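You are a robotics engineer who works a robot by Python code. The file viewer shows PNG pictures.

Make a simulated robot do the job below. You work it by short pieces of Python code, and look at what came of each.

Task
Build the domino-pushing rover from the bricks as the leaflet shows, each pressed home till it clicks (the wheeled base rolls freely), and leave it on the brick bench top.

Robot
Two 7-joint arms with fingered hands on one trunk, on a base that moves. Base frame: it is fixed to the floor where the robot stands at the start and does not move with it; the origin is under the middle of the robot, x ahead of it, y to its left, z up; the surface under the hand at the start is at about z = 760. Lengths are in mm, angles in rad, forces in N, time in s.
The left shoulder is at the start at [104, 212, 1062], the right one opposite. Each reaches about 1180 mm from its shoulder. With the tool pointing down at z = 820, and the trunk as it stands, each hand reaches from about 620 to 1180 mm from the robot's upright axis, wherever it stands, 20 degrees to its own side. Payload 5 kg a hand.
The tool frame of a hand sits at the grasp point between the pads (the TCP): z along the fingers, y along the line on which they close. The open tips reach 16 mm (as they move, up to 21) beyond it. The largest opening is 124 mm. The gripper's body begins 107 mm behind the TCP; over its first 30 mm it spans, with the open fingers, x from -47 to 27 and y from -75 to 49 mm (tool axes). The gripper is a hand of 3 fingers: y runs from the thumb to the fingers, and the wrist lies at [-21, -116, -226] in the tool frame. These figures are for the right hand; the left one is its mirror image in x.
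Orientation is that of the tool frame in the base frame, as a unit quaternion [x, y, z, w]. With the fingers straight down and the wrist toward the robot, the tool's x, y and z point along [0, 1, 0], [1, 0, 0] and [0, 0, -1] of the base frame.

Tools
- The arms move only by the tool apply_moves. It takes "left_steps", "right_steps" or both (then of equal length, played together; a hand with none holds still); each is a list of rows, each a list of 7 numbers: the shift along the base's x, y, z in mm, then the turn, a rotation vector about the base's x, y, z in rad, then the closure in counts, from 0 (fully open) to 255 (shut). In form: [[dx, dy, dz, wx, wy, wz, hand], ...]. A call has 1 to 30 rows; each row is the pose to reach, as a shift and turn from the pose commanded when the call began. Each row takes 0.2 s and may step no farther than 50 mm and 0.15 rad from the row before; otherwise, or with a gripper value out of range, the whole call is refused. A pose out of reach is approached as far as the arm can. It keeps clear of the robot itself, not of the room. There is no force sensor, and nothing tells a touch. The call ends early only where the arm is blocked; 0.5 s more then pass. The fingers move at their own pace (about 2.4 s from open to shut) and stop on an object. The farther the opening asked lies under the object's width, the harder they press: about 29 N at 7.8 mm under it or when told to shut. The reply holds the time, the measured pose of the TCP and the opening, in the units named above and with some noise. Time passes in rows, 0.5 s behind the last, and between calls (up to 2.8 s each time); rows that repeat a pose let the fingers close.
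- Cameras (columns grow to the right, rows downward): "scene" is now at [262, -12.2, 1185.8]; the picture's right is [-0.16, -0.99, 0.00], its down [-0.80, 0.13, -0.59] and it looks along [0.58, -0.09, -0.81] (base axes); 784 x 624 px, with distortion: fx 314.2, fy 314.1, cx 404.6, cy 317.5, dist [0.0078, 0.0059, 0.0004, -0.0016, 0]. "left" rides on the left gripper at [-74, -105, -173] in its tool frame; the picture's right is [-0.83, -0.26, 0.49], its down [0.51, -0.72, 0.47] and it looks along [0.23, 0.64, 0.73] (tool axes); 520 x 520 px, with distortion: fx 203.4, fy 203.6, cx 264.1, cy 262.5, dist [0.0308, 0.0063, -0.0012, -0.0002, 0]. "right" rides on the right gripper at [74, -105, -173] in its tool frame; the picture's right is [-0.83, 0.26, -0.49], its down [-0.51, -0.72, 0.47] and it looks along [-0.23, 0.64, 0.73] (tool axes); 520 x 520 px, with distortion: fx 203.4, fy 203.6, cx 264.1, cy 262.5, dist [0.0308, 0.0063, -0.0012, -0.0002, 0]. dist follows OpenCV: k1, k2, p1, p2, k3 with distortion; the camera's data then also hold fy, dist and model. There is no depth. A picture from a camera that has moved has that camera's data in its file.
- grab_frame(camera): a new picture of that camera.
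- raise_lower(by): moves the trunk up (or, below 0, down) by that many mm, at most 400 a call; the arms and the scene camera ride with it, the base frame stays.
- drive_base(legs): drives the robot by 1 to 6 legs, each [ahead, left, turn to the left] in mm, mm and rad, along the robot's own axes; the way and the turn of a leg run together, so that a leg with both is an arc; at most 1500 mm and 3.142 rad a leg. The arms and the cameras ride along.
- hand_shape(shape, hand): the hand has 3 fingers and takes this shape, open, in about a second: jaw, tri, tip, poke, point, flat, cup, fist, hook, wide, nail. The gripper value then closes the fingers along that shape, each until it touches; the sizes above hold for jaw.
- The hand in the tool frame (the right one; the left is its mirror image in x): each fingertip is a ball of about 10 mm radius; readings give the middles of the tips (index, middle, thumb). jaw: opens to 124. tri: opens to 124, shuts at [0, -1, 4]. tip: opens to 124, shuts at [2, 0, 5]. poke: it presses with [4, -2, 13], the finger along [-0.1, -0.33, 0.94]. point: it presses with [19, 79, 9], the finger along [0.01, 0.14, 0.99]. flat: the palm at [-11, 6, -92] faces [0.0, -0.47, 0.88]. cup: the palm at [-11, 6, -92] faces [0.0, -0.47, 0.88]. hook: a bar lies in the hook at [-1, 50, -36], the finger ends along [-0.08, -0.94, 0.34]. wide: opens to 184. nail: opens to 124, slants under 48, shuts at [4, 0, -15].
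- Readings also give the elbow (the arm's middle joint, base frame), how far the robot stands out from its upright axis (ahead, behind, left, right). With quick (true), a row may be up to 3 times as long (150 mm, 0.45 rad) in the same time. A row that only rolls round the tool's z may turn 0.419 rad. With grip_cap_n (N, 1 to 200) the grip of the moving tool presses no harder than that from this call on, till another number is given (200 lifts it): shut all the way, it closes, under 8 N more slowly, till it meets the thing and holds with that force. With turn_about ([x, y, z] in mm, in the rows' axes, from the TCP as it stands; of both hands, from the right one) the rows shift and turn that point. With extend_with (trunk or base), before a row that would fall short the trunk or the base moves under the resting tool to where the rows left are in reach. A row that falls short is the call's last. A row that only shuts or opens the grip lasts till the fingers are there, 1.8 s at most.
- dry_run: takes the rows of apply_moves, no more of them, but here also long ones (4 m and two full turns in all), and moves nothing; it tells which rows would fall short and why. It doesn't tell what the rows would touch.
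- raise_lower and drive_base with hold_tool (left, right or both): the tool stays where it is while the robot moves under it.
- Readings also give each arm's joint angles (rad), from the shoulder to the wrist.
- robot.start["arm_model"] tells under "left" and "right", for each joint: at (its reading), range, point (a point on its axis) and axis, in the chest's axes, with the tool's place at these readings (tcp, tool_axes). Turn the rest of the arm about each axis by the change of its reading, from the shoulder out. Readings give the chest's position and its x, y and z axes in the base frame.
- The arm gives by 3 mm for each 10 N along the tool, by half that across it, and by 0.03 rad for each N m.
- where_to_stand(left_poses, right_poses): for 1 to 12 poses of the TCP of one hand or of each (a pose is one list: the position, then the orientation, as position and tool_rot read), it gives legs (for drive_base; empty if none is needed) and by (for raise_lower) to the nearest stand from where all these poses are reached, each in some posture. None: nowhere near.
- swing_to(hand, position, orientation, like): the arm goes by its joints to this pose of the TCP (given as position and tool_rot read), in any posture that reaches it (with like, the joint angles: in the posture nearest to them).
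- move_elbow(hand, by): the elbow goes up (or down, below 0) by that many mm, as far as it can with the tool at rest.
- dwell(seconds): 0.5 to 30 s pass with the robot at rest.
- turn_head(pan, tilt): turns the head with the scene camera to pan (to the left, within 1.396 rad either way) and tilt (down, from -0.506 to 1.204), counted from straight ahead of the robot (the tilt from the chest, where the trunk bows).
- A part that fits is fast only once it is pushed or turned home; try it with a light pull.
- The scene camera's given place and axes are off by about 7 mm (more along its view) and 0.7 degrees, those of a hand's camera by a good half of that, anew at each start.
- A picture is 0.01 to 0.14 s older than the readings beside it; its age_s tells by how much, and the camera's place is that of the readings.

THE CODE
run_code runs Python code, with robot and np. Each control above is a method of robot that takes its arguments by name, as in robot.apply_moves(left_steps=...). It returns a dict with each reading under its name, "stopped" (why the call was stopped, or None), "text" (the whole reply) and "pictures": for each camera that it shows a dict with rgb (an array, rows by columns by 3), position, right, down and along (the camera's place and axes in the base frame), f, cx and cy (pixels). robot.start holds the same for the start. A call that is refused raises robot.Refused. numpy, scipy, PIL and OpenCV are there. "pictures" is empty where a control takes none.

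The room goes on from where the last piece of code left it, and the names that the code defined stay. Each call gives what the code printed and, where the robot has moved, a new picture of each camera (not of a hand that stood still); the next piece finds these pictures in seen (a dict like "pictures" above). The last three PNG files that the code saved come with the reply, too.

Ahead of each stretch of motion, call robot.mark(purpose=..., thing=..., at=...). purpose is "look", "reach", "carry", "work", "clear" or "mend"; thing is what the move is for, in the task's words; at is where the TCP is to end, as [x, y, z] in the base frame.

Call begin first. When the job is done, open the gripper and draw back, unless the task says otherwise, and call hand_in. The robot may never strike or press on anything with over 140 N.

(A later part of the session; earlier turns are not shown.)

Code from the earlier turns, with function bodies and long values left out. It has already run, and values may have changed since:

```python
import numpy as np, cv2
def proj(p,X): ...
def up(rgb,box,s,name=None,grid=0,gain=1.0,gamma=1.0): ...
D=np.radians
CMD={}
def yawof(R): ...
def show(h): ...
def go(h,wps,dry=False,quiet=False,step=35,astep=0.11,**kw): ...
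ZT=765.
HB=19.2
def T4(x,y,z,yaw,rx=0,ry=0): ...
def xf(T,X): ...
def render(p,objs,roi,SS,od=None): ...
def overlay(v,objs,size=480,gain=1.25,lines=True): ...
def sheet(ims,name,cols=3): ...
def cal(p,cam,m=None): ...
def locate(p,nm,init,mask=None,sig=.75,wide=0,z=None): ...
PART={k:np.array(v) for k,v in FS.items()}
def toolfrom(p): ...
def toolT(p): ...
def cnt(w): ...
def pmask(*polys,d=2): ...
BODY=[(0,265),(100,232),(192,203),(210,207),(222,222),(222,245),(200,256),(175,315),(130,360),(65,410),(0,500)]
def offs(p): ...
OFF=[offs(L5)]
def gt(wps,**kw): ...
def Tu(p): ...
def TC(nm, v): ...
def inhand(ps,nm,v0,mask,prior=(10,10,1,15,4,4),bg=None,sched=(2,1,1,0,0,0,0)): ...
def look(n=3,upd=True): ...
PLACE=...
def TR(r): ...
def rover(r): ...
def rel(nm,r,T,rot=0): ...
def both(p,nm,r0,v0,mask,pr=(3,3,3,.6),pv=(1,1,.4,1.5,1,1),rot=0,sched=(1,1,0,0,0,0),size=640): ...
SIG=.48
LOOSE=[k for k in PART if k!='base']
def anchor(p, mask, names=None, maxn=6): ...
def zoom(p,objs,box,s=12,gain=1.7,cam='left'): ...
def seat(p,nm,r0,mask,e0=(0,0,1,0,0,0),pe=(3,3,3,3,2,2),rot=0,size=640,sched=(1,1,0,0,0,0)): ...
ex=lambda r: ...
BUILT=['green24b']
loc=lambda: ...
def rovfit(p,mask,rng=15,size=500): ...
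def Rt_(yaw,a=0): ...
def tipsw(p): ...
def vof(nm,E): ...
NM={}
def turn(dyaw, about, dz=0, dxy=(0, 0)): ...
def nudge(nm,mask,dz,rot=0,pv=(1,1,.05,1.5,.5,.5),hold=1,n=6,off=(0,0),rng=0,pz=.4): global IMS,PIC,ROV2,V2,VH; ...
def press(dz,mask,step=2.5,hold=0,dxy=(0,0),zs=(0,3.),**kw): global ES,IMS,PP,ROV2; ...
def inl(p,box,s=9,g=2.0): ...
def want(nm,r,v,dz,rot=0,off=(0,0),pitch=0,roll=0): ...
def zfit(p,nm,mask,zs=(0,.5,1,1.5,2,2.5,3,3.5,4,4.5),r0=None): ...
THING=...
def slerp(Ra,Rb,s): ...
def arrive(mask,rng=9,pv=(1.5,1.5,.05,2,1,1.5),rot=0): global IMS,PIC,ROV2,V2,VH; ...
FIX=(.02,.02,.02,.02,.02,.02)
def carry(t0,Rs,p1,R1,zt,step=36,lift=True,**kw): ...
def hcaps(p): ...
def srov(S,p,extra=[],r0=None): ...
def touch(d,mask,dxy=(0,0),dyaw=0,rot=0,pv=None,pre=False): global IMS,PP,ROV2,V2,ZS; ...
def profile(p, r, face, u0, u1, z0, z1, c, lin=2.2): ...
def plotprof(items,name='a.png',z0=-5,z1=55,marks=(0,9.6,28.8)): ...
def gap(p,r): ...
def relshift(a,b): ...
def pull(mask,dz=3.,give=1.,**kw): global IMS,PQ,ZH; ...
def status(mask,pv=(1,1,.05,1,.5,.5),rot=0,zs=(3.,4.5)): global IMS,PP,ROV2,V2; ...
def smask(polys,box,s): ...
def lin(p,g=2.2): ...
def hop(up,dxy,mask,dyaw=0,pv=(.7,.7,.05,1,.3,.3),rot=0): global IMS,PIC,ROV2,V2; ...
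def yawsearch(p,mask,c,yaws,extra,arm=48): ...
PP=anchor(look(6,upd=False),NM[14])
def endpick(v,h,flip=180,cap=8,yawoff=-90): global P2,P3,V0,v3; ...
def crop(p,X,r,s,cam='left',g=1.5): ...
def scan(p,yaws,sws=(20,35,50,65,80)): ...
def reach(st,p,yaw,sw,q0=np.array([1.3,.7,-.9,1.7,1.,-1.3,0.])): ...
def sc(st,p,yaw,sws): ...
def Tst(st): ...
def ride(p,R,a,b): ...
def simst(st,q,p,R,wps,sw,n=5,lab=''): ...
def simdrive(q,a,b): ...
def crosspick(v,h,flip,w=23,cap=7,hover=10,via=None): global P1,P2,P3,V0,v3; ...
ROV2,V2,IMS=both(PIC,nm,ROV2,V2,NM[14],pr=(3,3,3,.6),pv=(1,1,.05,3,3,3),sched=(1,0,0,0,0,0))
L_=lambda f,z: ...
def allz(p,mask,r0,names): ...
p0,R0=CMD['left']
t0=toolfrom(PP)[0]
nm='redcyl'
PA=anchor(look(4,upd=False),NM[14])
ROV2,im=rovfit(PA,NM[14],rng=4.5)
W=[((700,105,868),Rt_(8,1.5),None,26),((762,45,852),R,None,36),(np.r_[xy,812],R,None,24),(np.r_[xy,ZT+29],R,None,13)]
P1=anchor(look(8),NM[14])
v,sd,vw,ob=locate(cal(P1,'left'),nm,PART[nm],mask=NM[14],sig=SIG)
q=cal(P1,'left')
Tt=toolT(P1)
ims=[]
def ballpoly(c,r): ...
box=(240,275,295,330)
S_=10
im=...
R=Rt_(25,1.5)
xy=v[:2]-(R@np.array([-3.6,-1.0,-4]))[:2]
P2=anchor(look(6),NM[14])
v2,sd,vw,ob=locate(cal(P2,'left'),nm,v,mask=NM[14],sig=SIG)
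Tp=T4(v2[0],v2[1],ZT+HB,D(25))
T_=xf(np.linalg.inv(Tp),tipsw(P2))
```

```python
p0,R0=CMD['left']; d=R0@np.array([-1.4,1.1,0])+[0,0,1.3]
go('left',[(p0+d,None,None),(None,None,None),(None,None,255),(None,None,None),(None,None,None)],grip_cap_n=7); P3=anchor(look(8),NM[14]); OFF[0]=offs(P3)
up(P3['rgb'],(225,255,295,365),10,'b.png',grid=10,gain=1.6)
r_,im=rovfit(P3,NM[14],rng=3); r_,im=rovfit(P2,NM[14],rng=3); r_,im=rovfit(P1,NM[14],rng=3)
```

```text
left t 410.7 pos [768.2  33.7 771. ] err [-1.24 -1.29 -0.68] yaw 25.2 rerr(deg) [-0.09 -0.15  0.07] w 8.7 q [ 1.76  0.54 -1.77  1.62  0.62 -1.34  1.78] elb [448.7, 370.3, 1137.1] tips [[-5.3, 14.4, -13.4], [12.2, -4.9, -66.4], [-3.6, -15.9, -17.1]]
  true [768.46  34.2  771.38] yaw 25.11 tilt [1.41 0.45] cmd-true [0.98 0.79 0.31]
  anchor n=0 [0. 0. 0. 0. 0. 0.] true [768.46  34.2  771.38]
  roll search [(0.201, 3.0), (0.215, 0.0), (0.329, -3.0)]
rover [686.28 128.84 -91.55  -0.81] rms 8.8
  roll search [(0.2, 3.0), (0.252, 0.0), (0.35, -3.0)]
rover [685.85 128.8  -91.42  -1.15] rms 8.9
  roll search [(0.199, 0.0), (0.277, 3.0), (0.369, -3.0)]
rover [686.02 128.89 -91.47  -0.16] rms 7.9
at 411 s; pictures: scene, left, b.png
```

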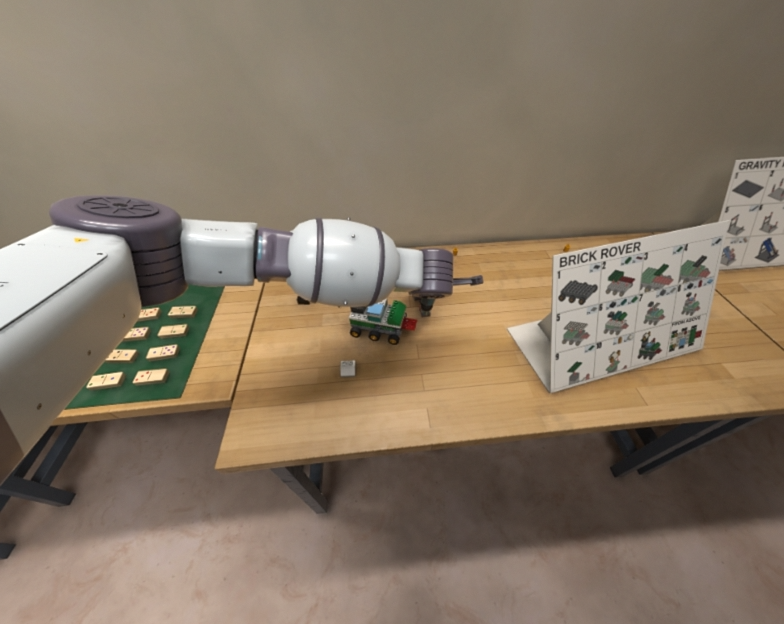

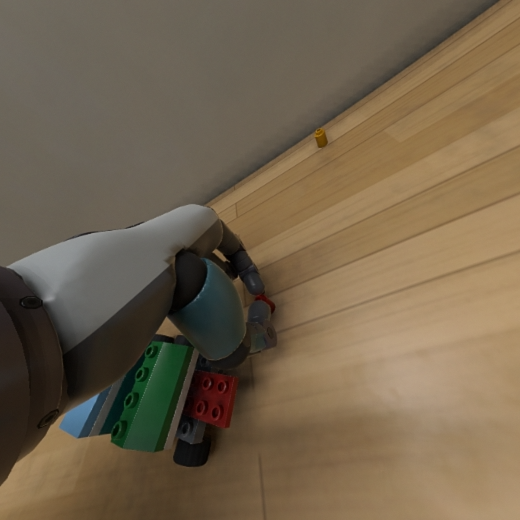

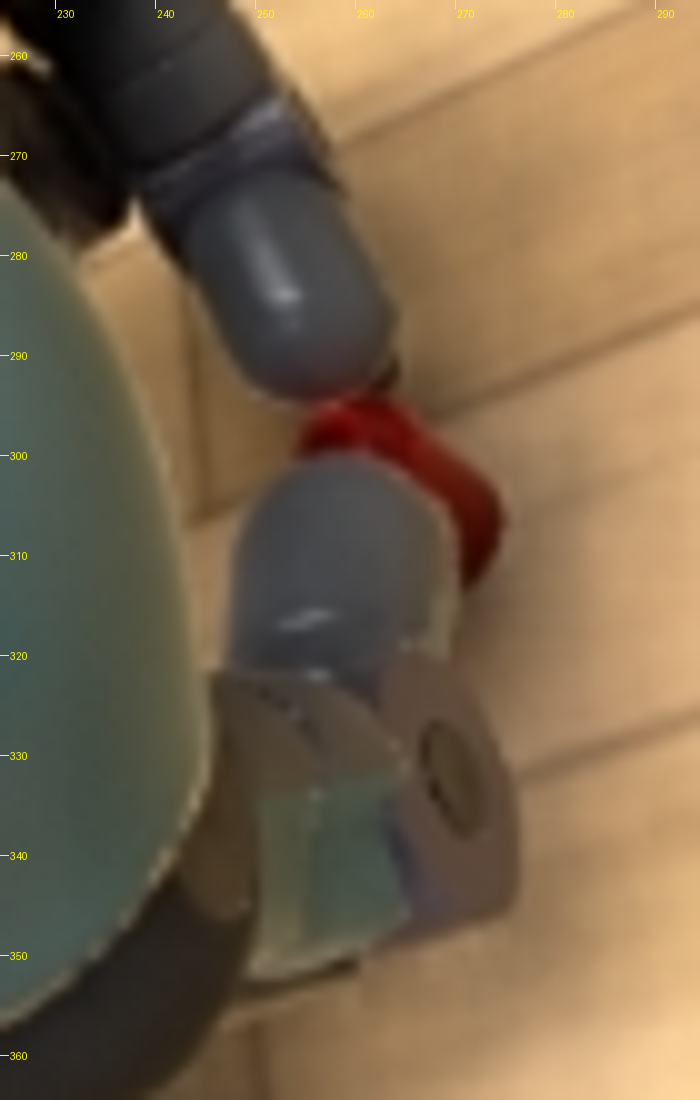

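```python
NM[8]=pmask(BODY,[(205,215),(226,222),(240,243),(253,262),(259,273),(263,284),(264,292),(261,293),(255,294),(250,292),(245,285),(237,275),(232,280),(212,262)],[(195,250),(215,260),(232,281),(239,297),(243,315),(247,320),(248,308),(252,302),(258,300),(264,302),(269,307),(270,312),(269,320),(274,328),(276,338),(275,346),(250,357),(232,367),(212,367),(185,340)],d=1)
NM[8][292:316,250:280]=0; NM[8]|=pmask([(245,280),(262,284),(264,291),(260,293),(255,294),(250,292)],[(247,320),(248,308),(252,302),(258,300),(264,302),(269,307),(270,312),(269,320)],d=0)
v3,sd,vw,ob=locate(cal(P3,'left'),nm,(v2[0],v2[1],-65),mask=NM[8],sig=SIG); print(v3,sd); V0=vof(nm,np.linalg.inv(Tu(P3))@T4(v3[0],v3[1],ZT,D(yawof(toolfrom(P3)[1])-90))); print('V0',V0)
Va,im1=inhand([P3],nm,V0,NM[8],prior=(3,3,.05,.05,8,8)); print('bottom',TC(nm,Va)[:3,3])
robot.mark(purpose='carry',thing=THING[nm],at=[712.,125.,855.])
p0,R0=CMD['left']; r=go('left',[(p0+[0,0,18],None,None,9)]); P4=anchor(look(10),NM[8]); OFF[0]=offs(P4)
VH,im2=inhand([P4],nm,Va,NM[8],prior=(3,3,.05,.05,8,8)); print('bottom',TC(nm,VH)[:3,3]); sheet([overlay(vw,ob,420,1.4)]+im1+im2,'a.png',3)
```

```text
[768.56  31.06 -60.08] [0.18 0.14 2.81]
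V0 [ -1.31  -2.87 -12.48 -90.     0.2    1.47]
inhand redcyl [ -1.17  -2.88 -12.48 -90.    -0.31   4.53] +- [0.18 0.13 0.05 0.05 0.79 1.23] rms [7.8]
bottom [ -1.93  -2.94 -12.45]
left t 411.5 pos [767.3  32.7 789.8] err [-2.14 -2.29  0.12] yaw 25.2 rerr(deg) [-0.09 -0.15  0.07] w 8.2 q [ 1.77  0.55 -1.75  1.65  0.64 -1.36  1.77] elb [444.6, 376.2, 1143.3] tips [[-5.0, 13.6, -14.4], [12.5, -0.9, -71.2], [-3.6, -15.9, -17.1]]
  true [767.13  33.76 789.75] yaw 25.13 tilt [1.46 0.45] cmd-true [ 2.31  1.22 -0.07]
  anchor n=0 [0. 0. 0. 0. 0. 0.] true [767.13  33.76 789.75]
inhand redcyl [ -1.33  -2.69 -12.48 -90.     0.89   3.9 ] +- [0.23 0.19 0.05 0.05 0.87 1.41] rms [10.4]
bottom [ -1.98  -2.54 -12.46]
at 411 s; pictures: scene, left, a.png
```

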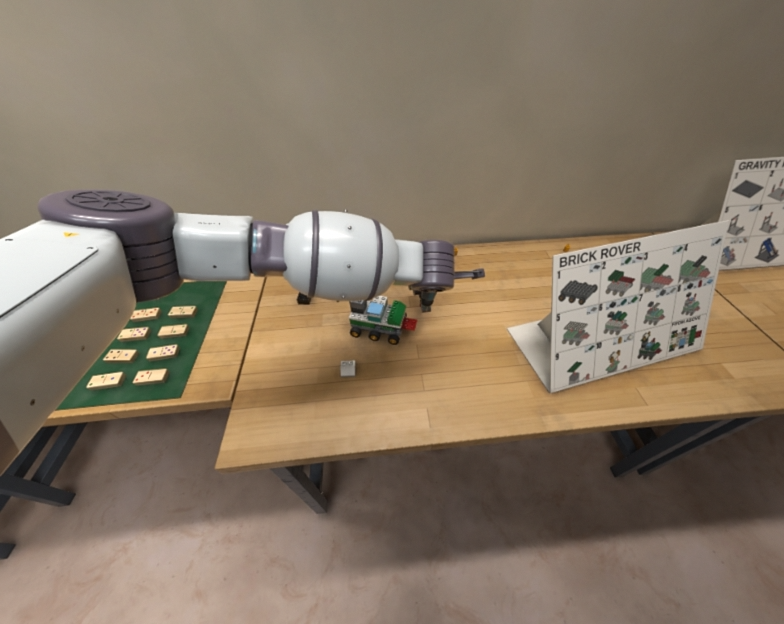

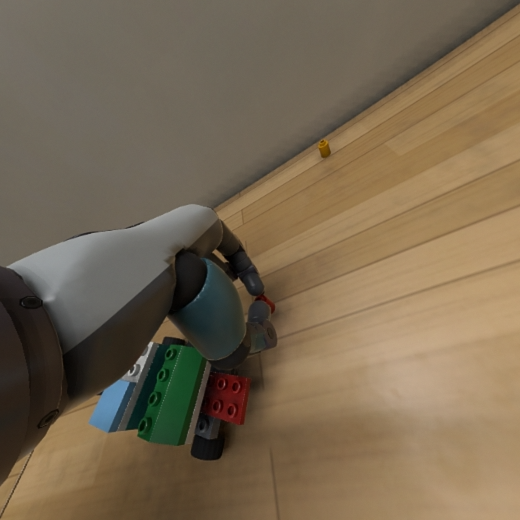

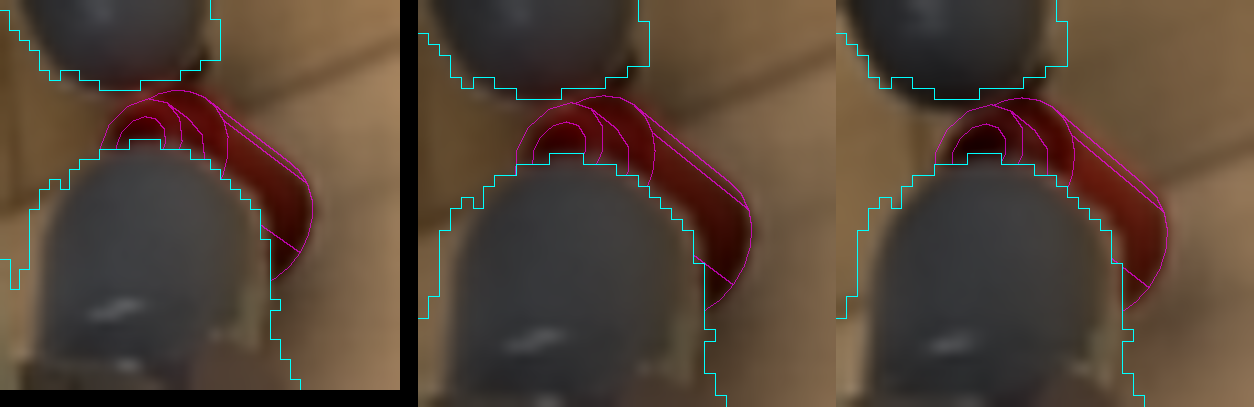

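```python
VH=np.r_[(VH[:2]+Va[:2])/2+[.15,.1],-12.7,-90,.4,3.8]; p1,R1=want(nm,ROV2,VH,9.5); print(p1,yawof(R1)); OFF[0]=(np.array([.8,.6,.0]),np.eye(3))
gt([((772,40,825),None,None,20),((758,65,866),slerp(Rt_(25,1.5),R1,.5),None,28),((722,112,880),R1,None,30),(np.r_[p1[:2],875],R1,None,16),(p1,R1,None,7)])
arrive(NM[8],rng=3,pv=(1,1,.05,.05,2,2)); print('bottom',TC(nm,V2)[:3,3],TC(nm,VH)[:3,3])
```

```text
[711.94 123.44 864.29] -1.4898566680397554
left t 414.3 pos [711.9 123.6 863.9] err [-0.84 -0.44 -0.39] yaw -1.5 rerr(deg) [ 0.05 -0.02 -0.04] w 8.2 q [ 1.88  0.9  -1.78  1.95  0.65 -1.03  1.35] elb [353.4, 508.9, 1202.9] tips [[-5.0, 13.6, -14.4], [12.5, -0.9, -71.2], [-3.6, -15.9, -17.1]]
  true [712.29 124.01 863.82] yaw -1.50 tilt [ 3.74 -0.47] cmd-true [0.45 0.02 0.47]
  anchor n=1 [-0.49  0.2  -0.03  0.03  0.13  0.33] true [711.8  124.22 863.79]
  roll search [(0.166, 0.0), (0.296, -3.0), (0.341, 3.0)]
rover [686.65 129.38 -91.5   -0.65] +- [0.02 0.02 0.02 0.06] hand [ -1.62  -3.37 -12.7  -90.    -0.61   7.55] +- [0.12 0.11 0.05 0.05 0.5  0.79] rms 9.8
  REL(x,y,z,yaw,rx,ry) [ 0.06 -0.77  9.19 -0.03 -3.8  -0.98]
bottom [ -2.88  -3.47 -12.62] [ -1.74  -2.62 -12.68]
at 414 s; pictures: scene, left, a.png
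```

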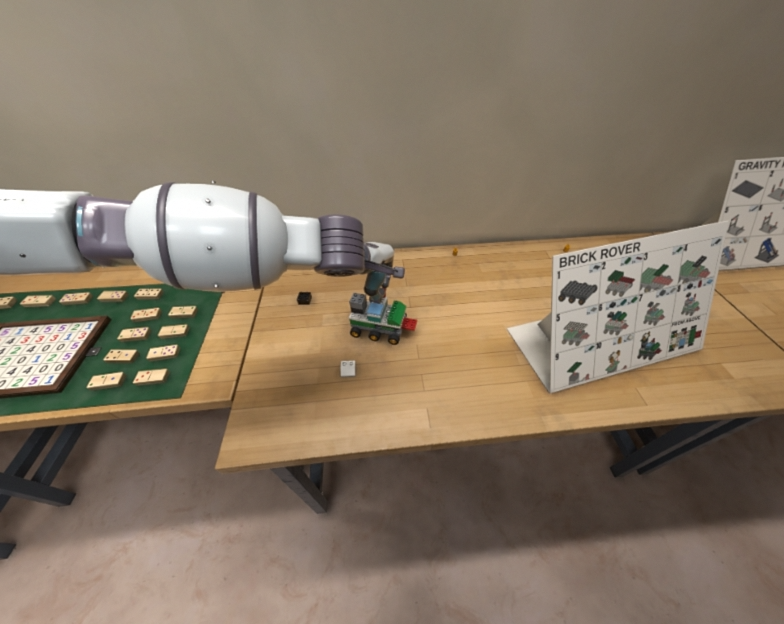

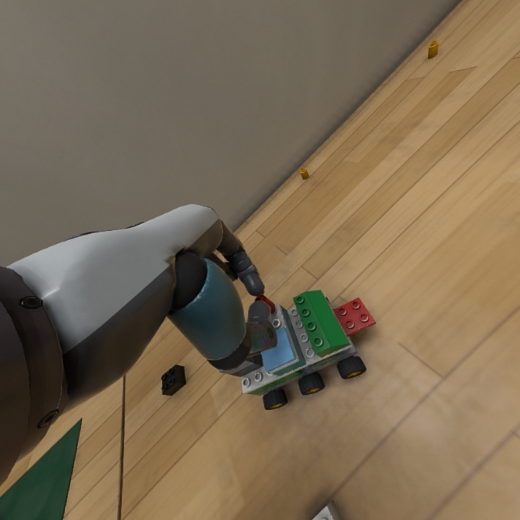

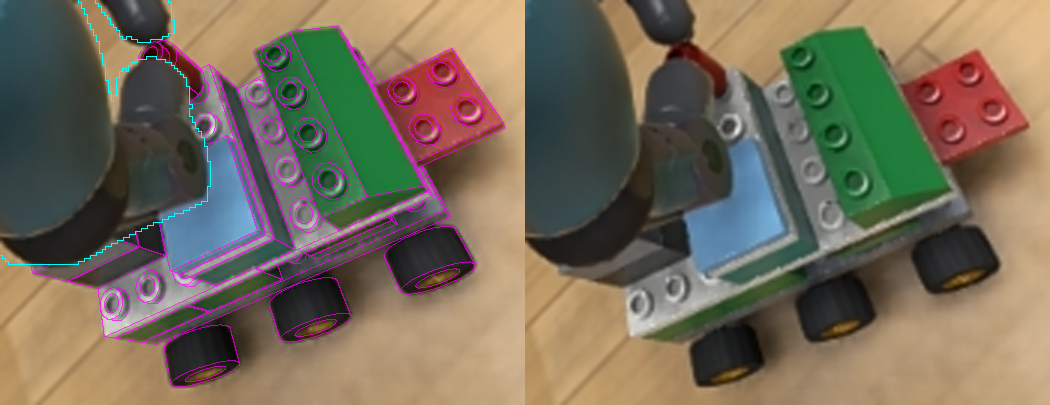

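```python
PIC=anchor(look(16),NM[8]); OFF[0]=offs(PIC); box=(248,286,284,322)
a=zoom(P4,[(nm,Tu(P4)@TC(nm,VH))],box,s=14,gain=1.7); b=zoom(PIC,rover(ROV2)+[(nm,Tu(PIC)@TC(nm,VH))],box,s=14,gain=1.7); c=zoom(PIC,[(nm,Tu(PIC)@TC(nm,V2))],box,s=14,gain=1.7)
sheet([a[0],b[0],c[0],a[1],b[1],zoom(P3,[(nm,Tu(P3)@TC(nm,VH))],box,s=14,gain=1.7)[0]],'a.png',3)
```

```text
true [712.29 124.01 863.82] yaw -1.50 tilt [ 3.74 -0.47] cmd-true [0.45 0.02 0.47]
  anchor n=1 [-0.49  0.2  -0.03  0.03  0.13  0.33] true [711.79 124.22 863.79]
at 414 s; pictures: a.png
```

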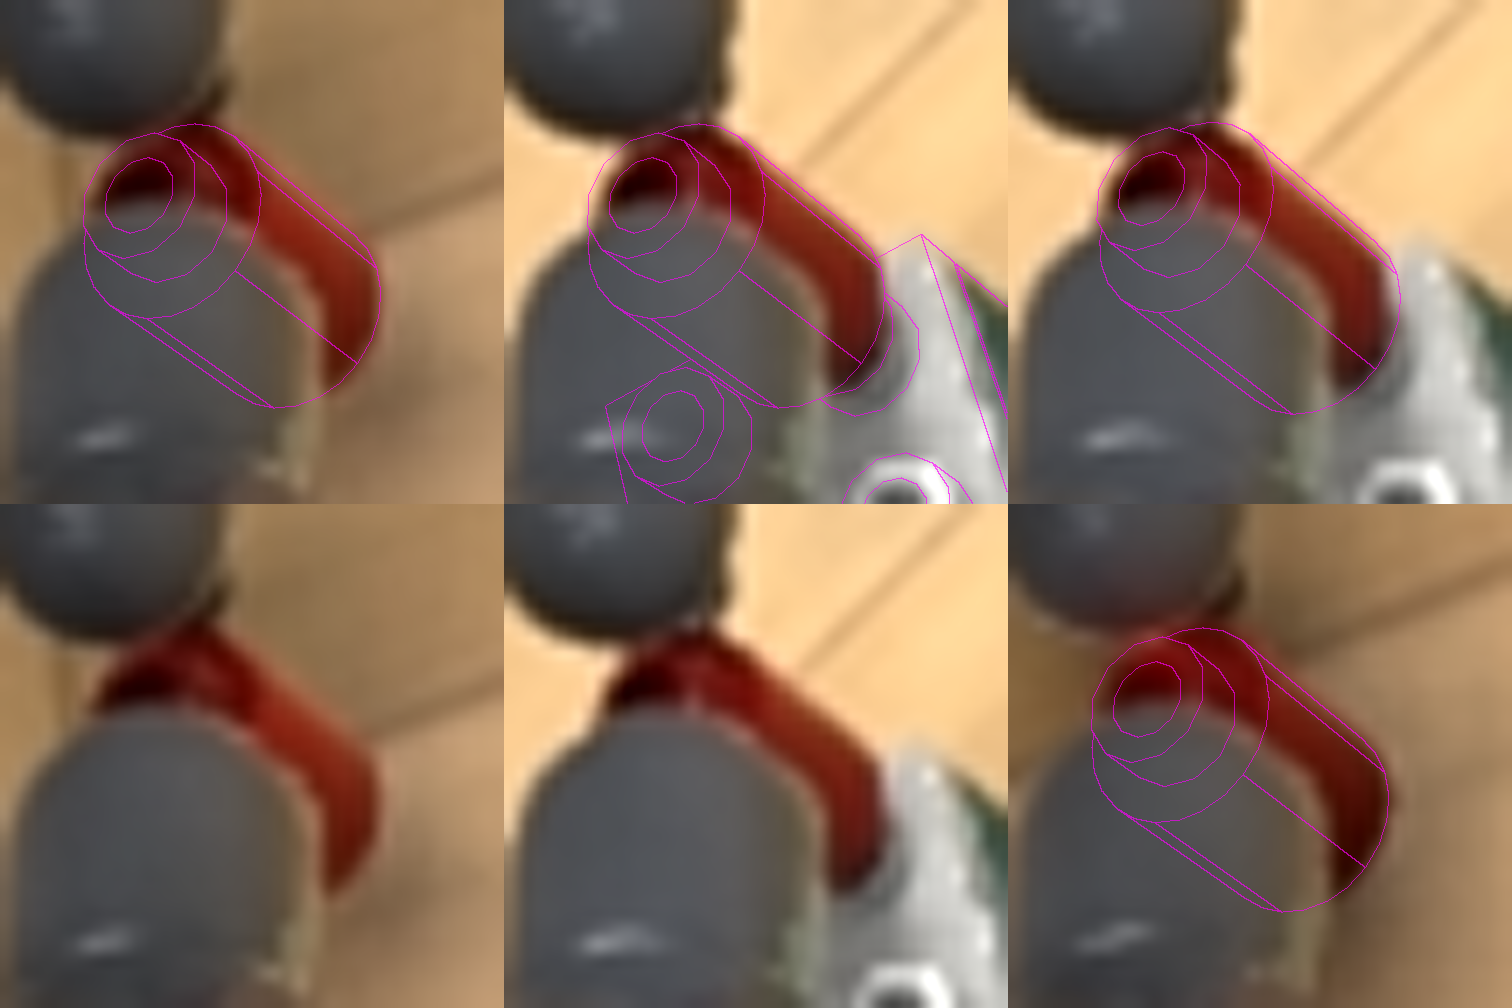

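```python
ROV2,V2,IMS=both(PIC,nm,ROV2,VH,NM[8],pr=(3,3,3,.4),pv=FIX)
e=nudge(nm,NM[8],5.5,hold=0,pv=FIX,pz=.4,n=10); print(e); sheet(zoom(PIC,rover(ROV2)+[(nm,Tu(PIC)@TC(nm,VH))],(248,286,292,330),s=13,gain=1.5),'a.png',2)
```

```text
rover [686.64 129.37 -91.5   -0.62] +- [0.02 0.02 0.02 0.06] hand [ -1.1   -2.69 -12.7  -90.     0.4    3.8 ] +- [0.02 0.02 0.02 0.02 0.02 0.02] rms 9.7
  REL(x,y,z,yaw,rx,ry) [-0.8   0.38  9.17  0.01 -0.05  0.03]
  true [711.7  122.54 860.21] yaw -1.47 tilt [ 3.77 -0.45] cmd-true [0.62 0.71 0.41]
  anchor n=1 [-0.6   0.26 -0.01  0.06  0.14  0.4 ] true [711.11 122.81 860.2 ]
rover [686.89 129.36 -91.48  -0.7 ] +- [0.02 0.02 0.02 0.06] hand [ -1.1   -2.69 -12.7  -90.     0.4    3.8 ] +- [0.02 0.02 0.02 0.02 0.02 0.02] rms 9.5
  REL(x,y,z,yaw,rx,ry) [ 0.62 -0.52  5.66  0.02 -0.02  0.05]
[ 0.62 -0.52  5.66  0.02 -0.02  0.05]
at 415 s; pictures: scene, left, a.png
```

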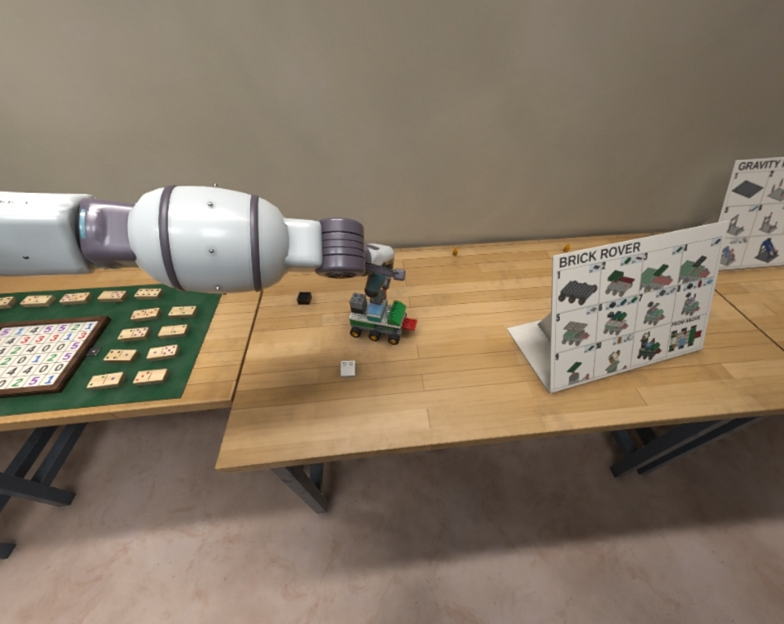

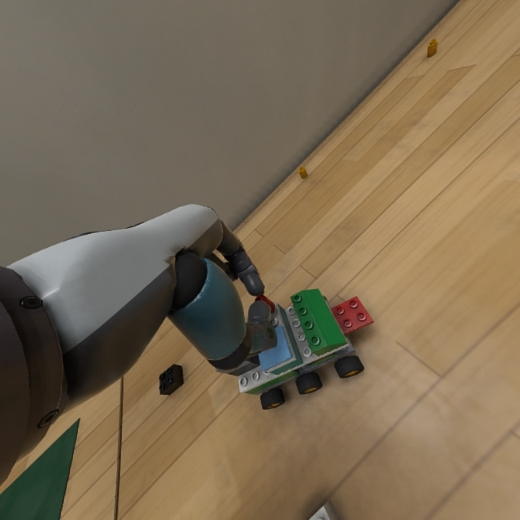

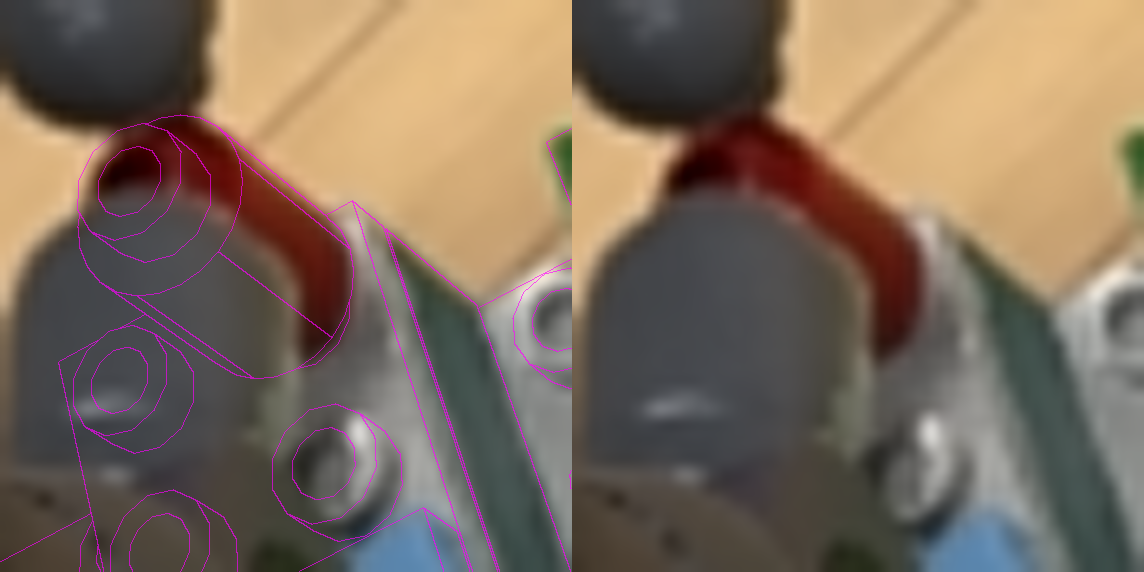

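```python
touch(3.8,NM[8],dxy=(-.6,.55),pv=FIX,pre=True); sheet(zoom(PP,rover(ROV2)+[(nm,Tu(PP)@TC(nm,VH))],(248,286,292,330),s=13,gain=1.5),'a.png',2)
```

```text
true [712.1  122.8  859.05] yaw -1.55 tilt [ 3.81 -0.5 ] cmd-true [ 0.79  1.04 -2.23]
  anchor n=1 [-0.26 -0.03 -0.18 -0.13  0.08  0.17] true [711.84 122.77 858.87]
rover [686.36 128.75 -91.54  -0.35] +- [0.02 0.02 0.02 0.06] hand [ -1.1   -2.69 -12.7  -90.     0.4    3.8 ] +- [0.02 0.02 0.02 0.02 0.02 0.02] rms 9.7
  REL(x,y,z,yaw,rx,ry) [ 0.    0.75  3.98 -0.01  0.02  0.  ]
   force about 0 N
rover [686.35 128.75 -91.54  -0.32] SEAT redcyl [-0.51  1.    3.    0.39  0.02 -0.  ] +- [0.13 0.18 0.02 1.67 0.1  0.1 ] rms 9.7
rover [686.36 128.75 -91.54  -0.35] SEAT redcyl [-0.02  0.21  4.5   0.2   0.02 -0.  ] +- [0.12 0.17 0.02 1.48 0.1  0.1 ] rms 9.7
at 416 s; pictures: scene, a.png
```

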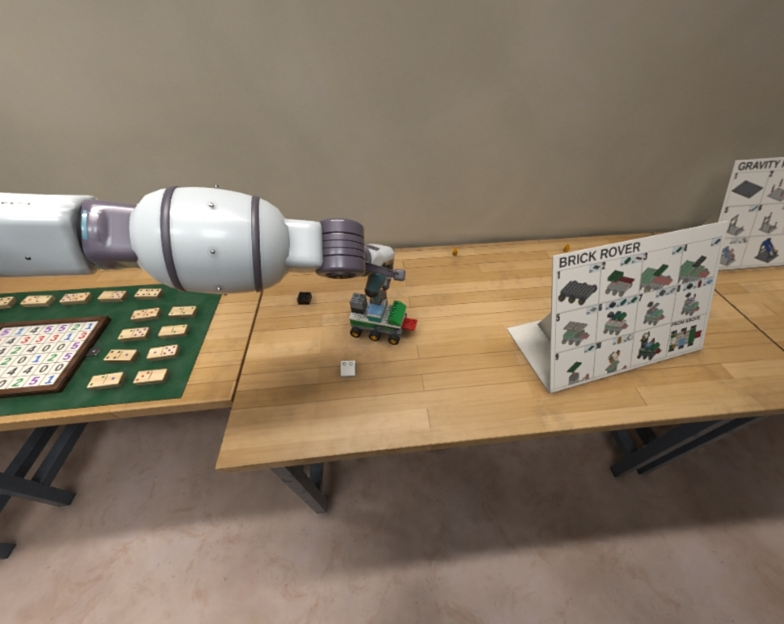

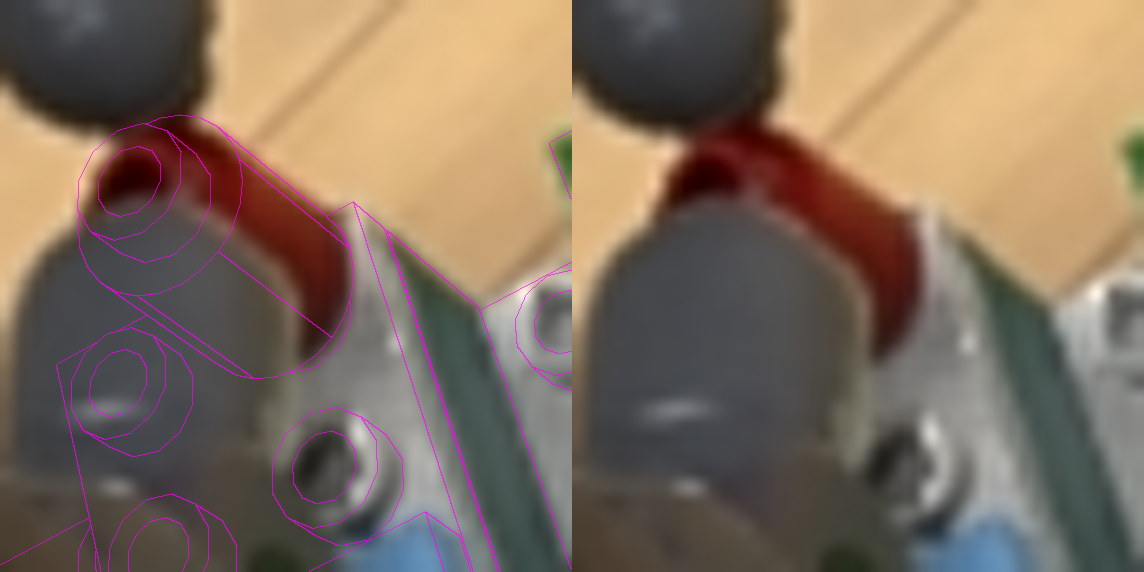

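```python
PIC=PP
pa,Ra=turn(0,xf(TR(ROV2),PLACE[nm]),0,(0,-.6)); pb,Rb=turn(0,xf(TR(ROV2),PLACE[nm]),-.5,(0,-1.2))
go('left',[(pa,Ra,None),(pb,Rb,None),(None,None,None)],quiet=True)
status(NM[8],pv=FIX); sheet(zoom(PP,rover(ROV2)+[(nm,Tu(PP)@TC(nm,VH))],(248,286,292,330),s=13,gain=1.5),'a.png',2)
```

```text
true [710.59 122.26 857.34] yaw -1.50 tilt [ 3.72 -0.46] cmd-true [ 1.11  1.61 -1.02]
  anchor n=1 [-0.18  0.26  0.2   0.2   0.03  0.14] true [710.41 122.52 857.54]
rover [686.25 128.02 -91.53  -0.3 ] +- [0.02 0.02 0.02 0.06] hand [ -1.1   -2.69 -12.7  -90.     0.4    3.8 ] +- [0.02 0.02 0.02 0.02 0.02 0.02] rms 9.7
  REL(x,y,z,yaw,rx,ry) [-0.44 -0.62  2.6   0.04 -0.07  0.05]
   force about -3 N, w 7.6
rover [686.25 128.02 -91.53  -0.28] SEAT redcyl [-0.12 -0.43  3.    1.45  0.01  0.01] +- [0.12 0.15 0.02 1.29 0.1  0.1 ] rms 9.7
rover [686.25 128.01 -91.53  -0.28] SEAT redcyl [ 0.46 -1.3   4.5   1.87  0.01  0.01] +- [0.11 0.15 0.02 1.43 0.1  0.1 ] rms 9.7
at 417 s; pictures: scene, a.png
```

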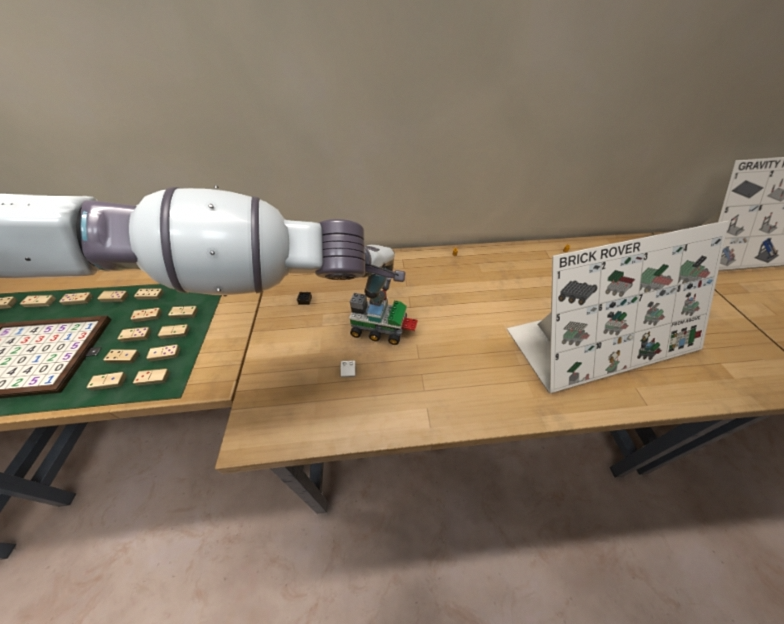

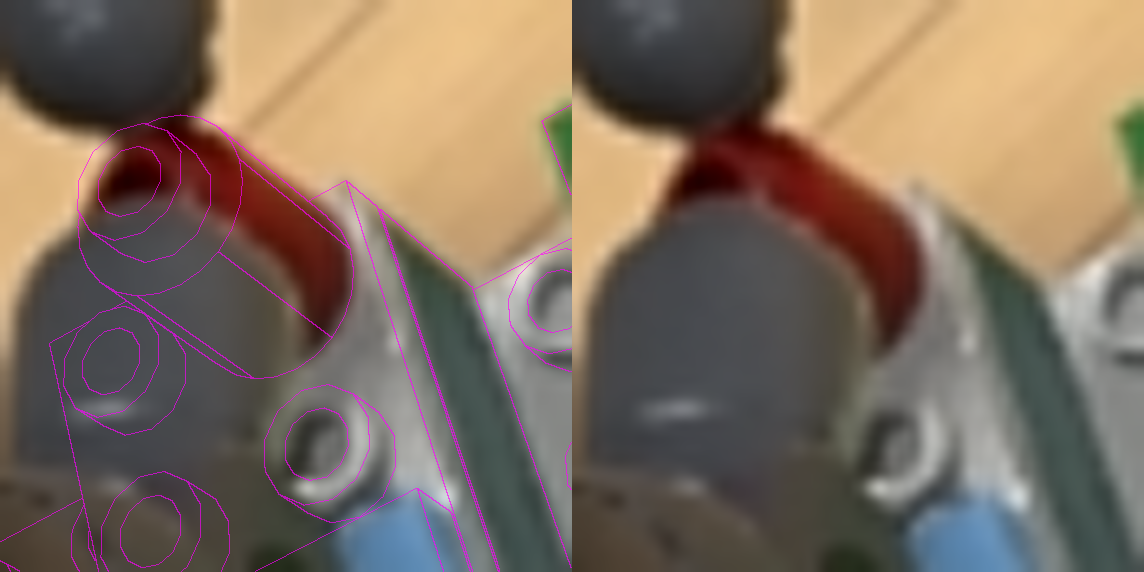

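```python
press(7,NM[8],1.8,hold=1,dxy=(0,.3),grip_cap_n=11); zfit(PP,nm,NM[8],zs=(-1,-.5,0,.5,1,1.5,2,2.5,3)); print(rel(nm,ROV2,Tu(PP)@TC(nm,VH)))
sheet(zoom(PP,rover(ROV2)+[(nm,TR(ROV2)@T4(*PLACE[nm],0))],(248,286,292,330),s=13,gain=1.5),'a.png',2)
```

```text
true [711.69 122.35 854.72] yaw -1.54 tilt [ 4.   -0.65] cmd-true [ 0.3   1.52 -5.41]
  anchor n=1 [-0.36 -0.13 -0.37 -0.28  0.11  0.23] true [711.34 122.22 854.35]
  roll search [(0.176, 0.0), (0.211, 1.5), (0.262, -1.5), (0.307, 3.0)]
rover [686.57 127.73 -91.46   0.16] SEAT redcyl [-0.    0.    0.47  0.08 -0.02  0.11] +- [0.04 0.05 0.13 0.29 0.28 0.25] rms 9.6
rover [686.56 127.72 -91.46   0.17] SEAT redcyl [ 0.   -0.    0.53  0.05  0.01  0.08] +- [0.04 0.05 0.13 0.29 0.28 0.25] rms 9.6
   hand z 854.35, force about 10 N, w 8.8 tips [[-5.0, 14.0, -13.9], [12.5, -0.9, -71.2], [-2.9, -15.1, -17.3]]
   zfit [0.64 0.57 0.55 0.53 0.59 0.66 0.77 0.83 0.9 ] -> 0.35
[-0.38  0.05 -1.06 -0.09  0.21 -0.15]
at 418 s; pictures: scene, left, a.png
```

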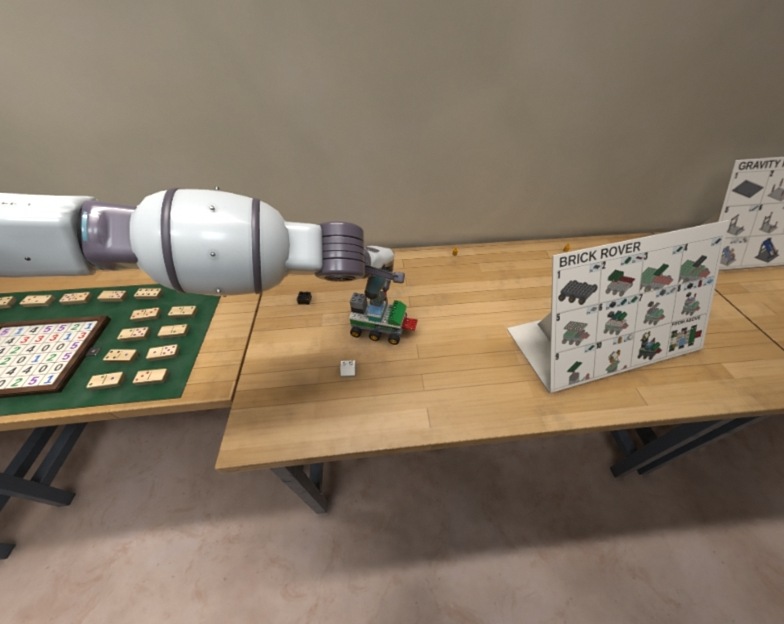

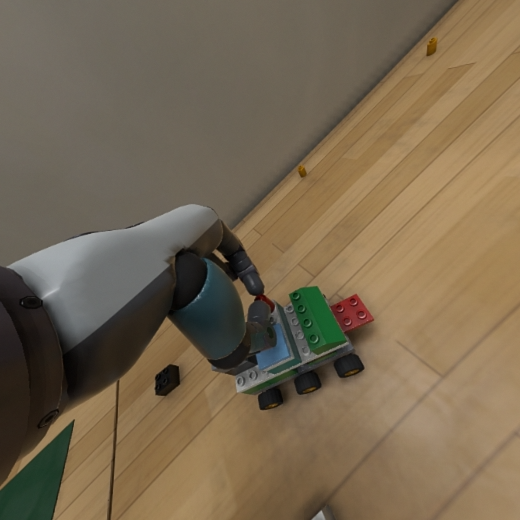

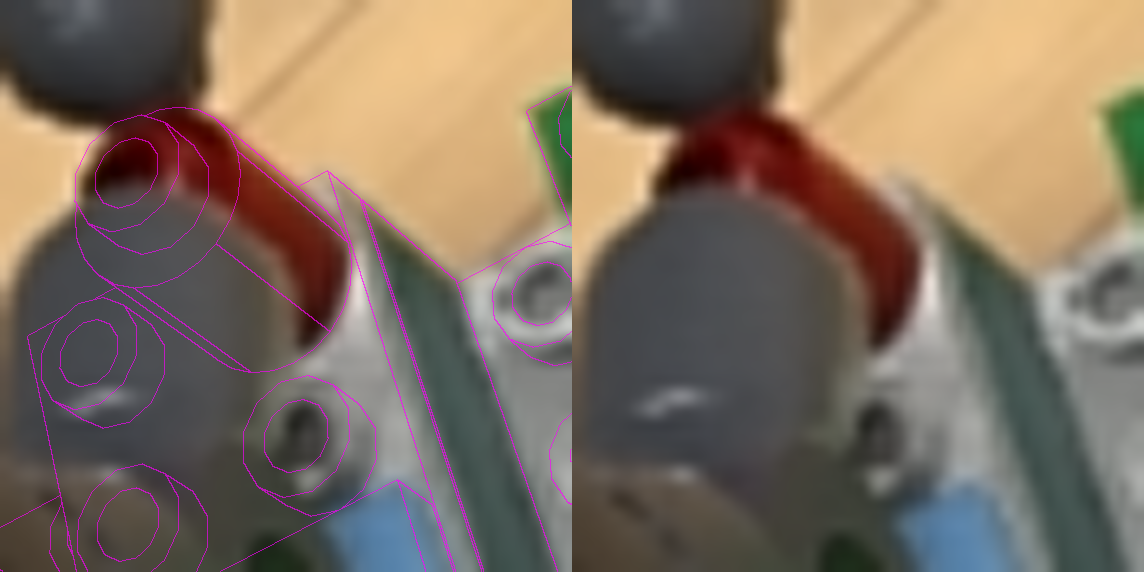

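```python
BUILT.append(nm)
x=pull(NM[8],dz=4,give=1.2,grip_cap_n=9); show('left')
sheet(IMS+zoom(PQ,[(n,TR(x[:4])@T4(0,0,0,0,D(x[4]),D(x[5]))@T) for n,T in loc()],(248,286,292,330),s=11,gain=1.5),'a.png',3)
```

```text
true [710.94 123.78 858.18] yaw -1.48 tilt [ 3.76 -0.46] cmd-true [1.05 0.09 0.47]
  anchor n=1 [-0.03 -0.12 -0.16 -0.13  0.02  0.01] true [710.91 123.66 858.02]
  roll search [(0.245, -1.5), (0.259, 0.0), (0.311, -3.0), (0.336, 1.5)]
rover x,y,yaw,dz,roll,pitch [688.52 128.62 -90.66   1.71   2.49  -0.01] rms 9.8
   hand rose 2.5 over its seat height; part rose 2.8
left t 419.1 pos [710.1 123.8 858.6] err [-1.89 -0.06 -0.05] yaw -1.4 rerr(deg) [0.08 0.04 0.05] w 6.3 q [ 1.88  0.9  -1.79  1.95  0.63 -1.03  1.36] elb [353.9, 507.6, 1202.2] tips [[-5.6, 13.4, -14.2], [12.5, -0.9, -71.2], [-2.7, -15.4, -16.6]]
at 419 s; pictures: scene, left, a.png
```

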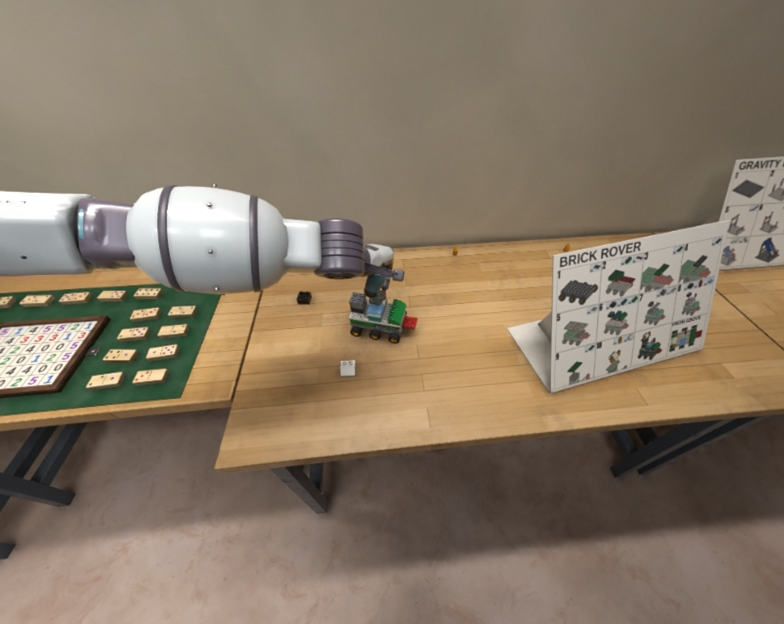

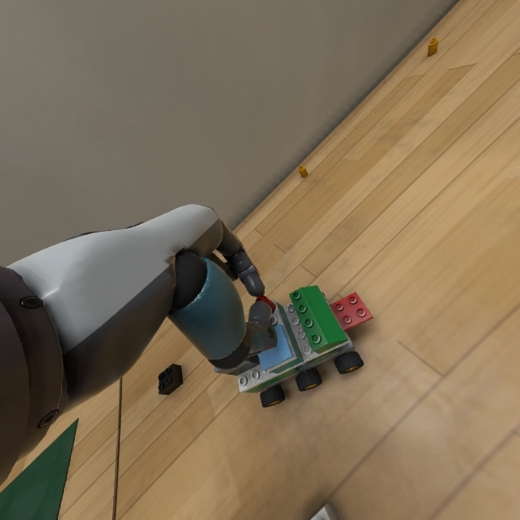

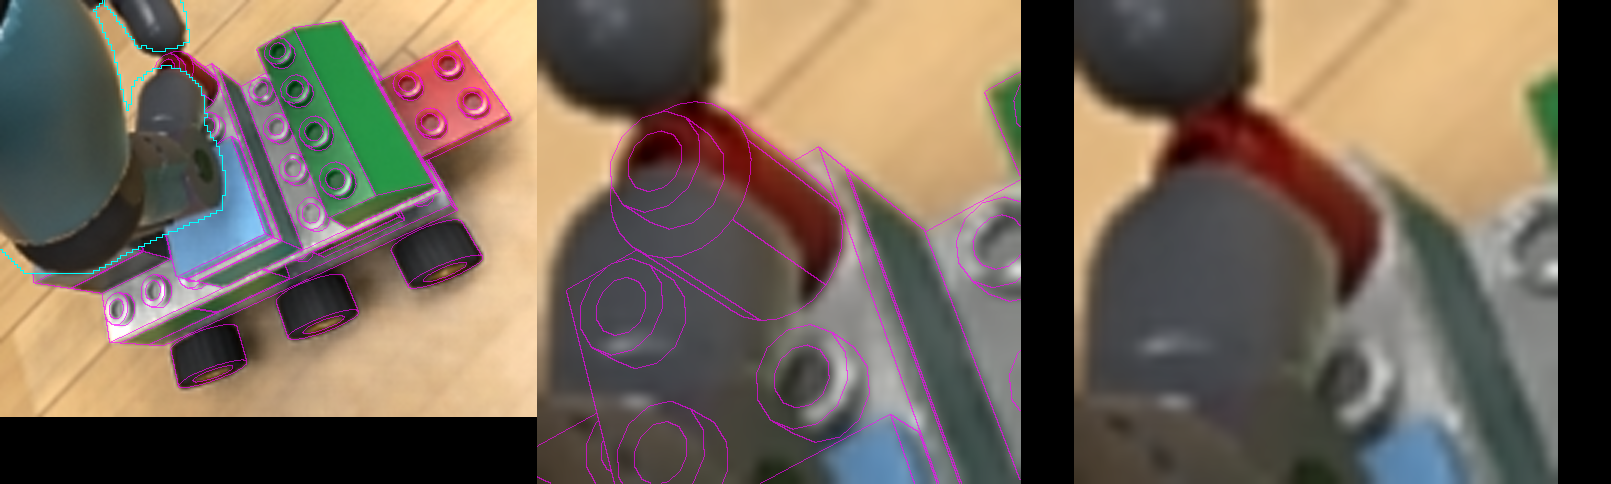

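```python
p0,R0=CMD['left']; t0=toolfrom(PQ)[0]; robot.mark(purpose='clear',thing=THING[nm],at=[711.,124.,880.])
go('left',[(p0+[0,0,-3.6],None,None,1.8),(None,None,cnt(23))],quiet=True)
OFF[0]=(np.array([.6,.5,.2]),np.eye(3))
gt([(np.r_[t0[:2],866],None,None,7),(np.r_[t0[:2]+[2,4],882],None,None,16)],quiet=True)
PA=anchor(look(4,upd=False),NM[25]); ROV2,im=rovfit(PA,NM[25],rng=4.5); zfit(PA,'redcyl',NM[25],zs=(-1,-.5,0,.5,1,1.5,2))
nm='black22'; LOOSE.remove(nm); v=PART[nm]; robot.mark(purpose='reach',thing=THING[nm],at=[float(v[0]),float(v[1]),float(ZT+16.3)])
ims=crosspick(v,HB,0,via=[((722,190,884),Rt_(3,2),None,34),((736,310,845),Rt_(10,1.5),None,40)])
sheet(im+ims,'a.png',2)
```

```text
true [711.2  126.65 883.59] yaw -1.56 tilt [ 3.9  -0.61] cmd-true [ 2.31  1.51 -1.39]
  anchor n=1 [-0.11  0.08  0.03  0.04  0.03  0.08] true [711.08 126.74 883.62]
  roll search [(0.32, 1.5), (0.342, -1.5), (0.416, 4.5), (0.432, -4.5)]
rover [688.21 127.4  -91.35   0.35] rms 14.2
   zfit [0.61 0.54 0.47 0.39 0.34 0.3  0.29] -> 1.85
  true [737.86 357.   784.23] yaw 12.50 tilt [1.78 0.08] cmd-true [1.2  0.71 1.15]
  anchor n=0 [0. 0. 0. 0. 0. 0.] true [737.86 357.   784.23]
[736.65 354.59  10.54] [[ 23.15  -2.14  20.94]
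 [-20.83  -1.43  21.18]]
  true [739.85 357.23 775.19] yaw 12.50 tilt [1.17 0.49] cmd-true [-0.53  1.69  1.14]
  anchor n=0 [0. 0. 0. 0. 0. 0.] true [739.85 357.23 775.19]
z -2.8884436872286408 [[ 24.09  -1.53  11.66]
 [-19.88  -0.61  12.31]]
left t 427.1 pos [739.9 358.2 776.6] err [ 0.58 -0.71  0.28] yaw 12.5 rerr(deg) [-0.03 -0.02 -0.2 ] w 15.8 q [ 1.82  1.09 -1.85  1.69  0.69 -0.8   1.29] elb [277.5, 563.9, 1191.1] tips [[-5.9, 17.1, -13.3], [13.6, -3.8, -68.0], [-3.2, -19.6, -16.6]]
  true [739.52 357.71 776.04] yaw 12.51 tilt [1.2 0.5] cmd-true [-0.2   1.2   0.28]
  anchor n=0 [0. 0. 0. 0. 0. 0.] true [739.52 357.71 776.04]
[739.01 354.81   9.85] [0.06 0.04 0.2 ]
V0 [ -1.3   -2.75 -17.12  -2.67  -0.23   1.28]
at 427 s; pictures: scene, left, a.png
```

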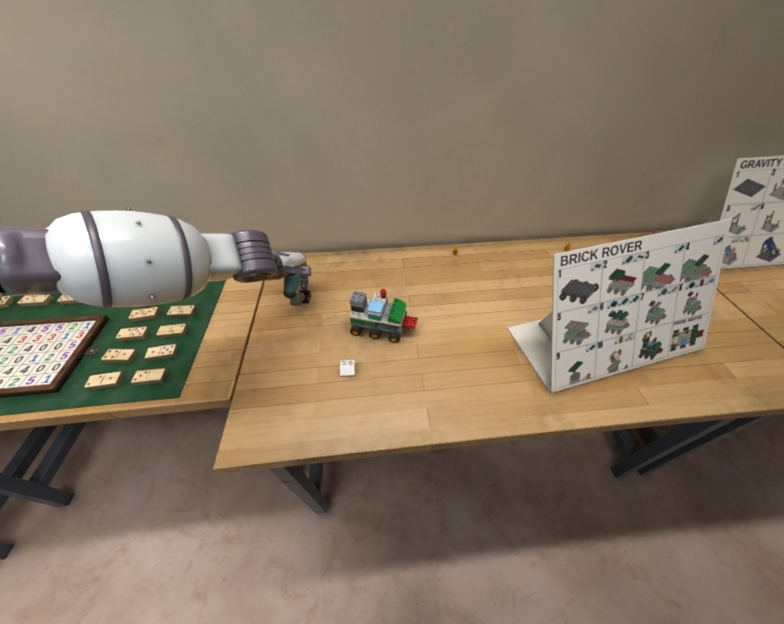

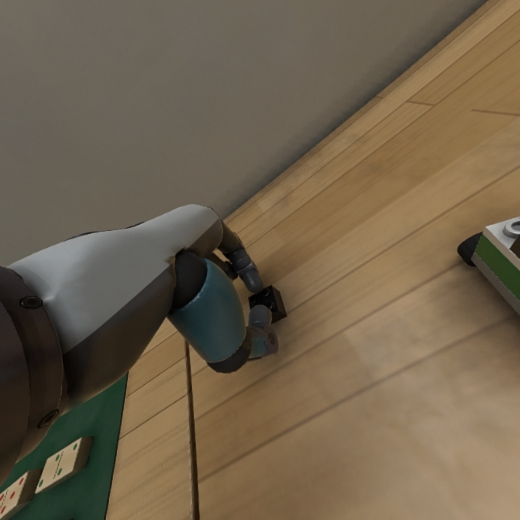

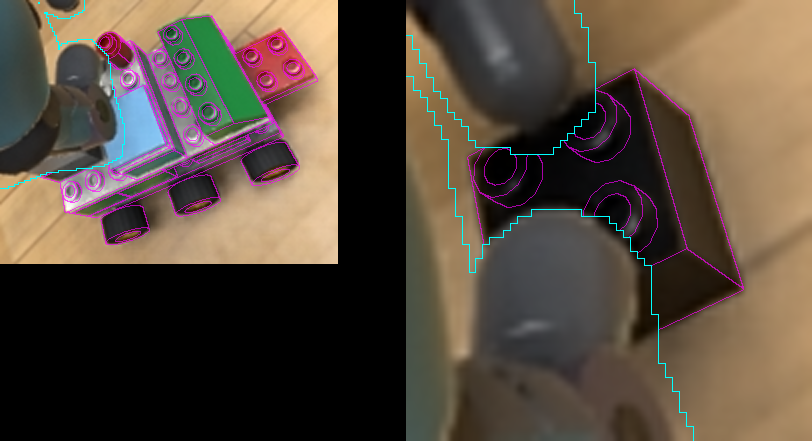

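```python
r_=ROV2.copy()
for i in range(2):
    r_,e_,im_=seat(PA,'redcyl',r_,NM[25],e0=(0,0,.5,0,0,0),pe=(.05,.05,3,.05,5,5),sched=(2,1,1,0,0,0,0))
sheet(zoom(PA,rover(r_),(255,290,315,350),s=11,gain=1.3),'a.png',2); print(PA['psd'],PA['sd'])
```

```text
rover [689.45 127.61 -90.68   0.41] SEAT redcyl [-0.06 -0.03 -0.26 -0.    0.43  1.46] +- [0.04 0.05 0.14 0.05 0.59 0.5 ] rms 9.8
rover [689.46 127.62 -90.67   0.39] SEAT redcyl [-0.06 -0.04 -0.25  0.    0.25  1.48] +- [0.04 0.05 0.14 0.05 0.55 0.51] rms 9.8
[0. 0. 0.] 1.9786566
at 427 s; pictures: a.png
```

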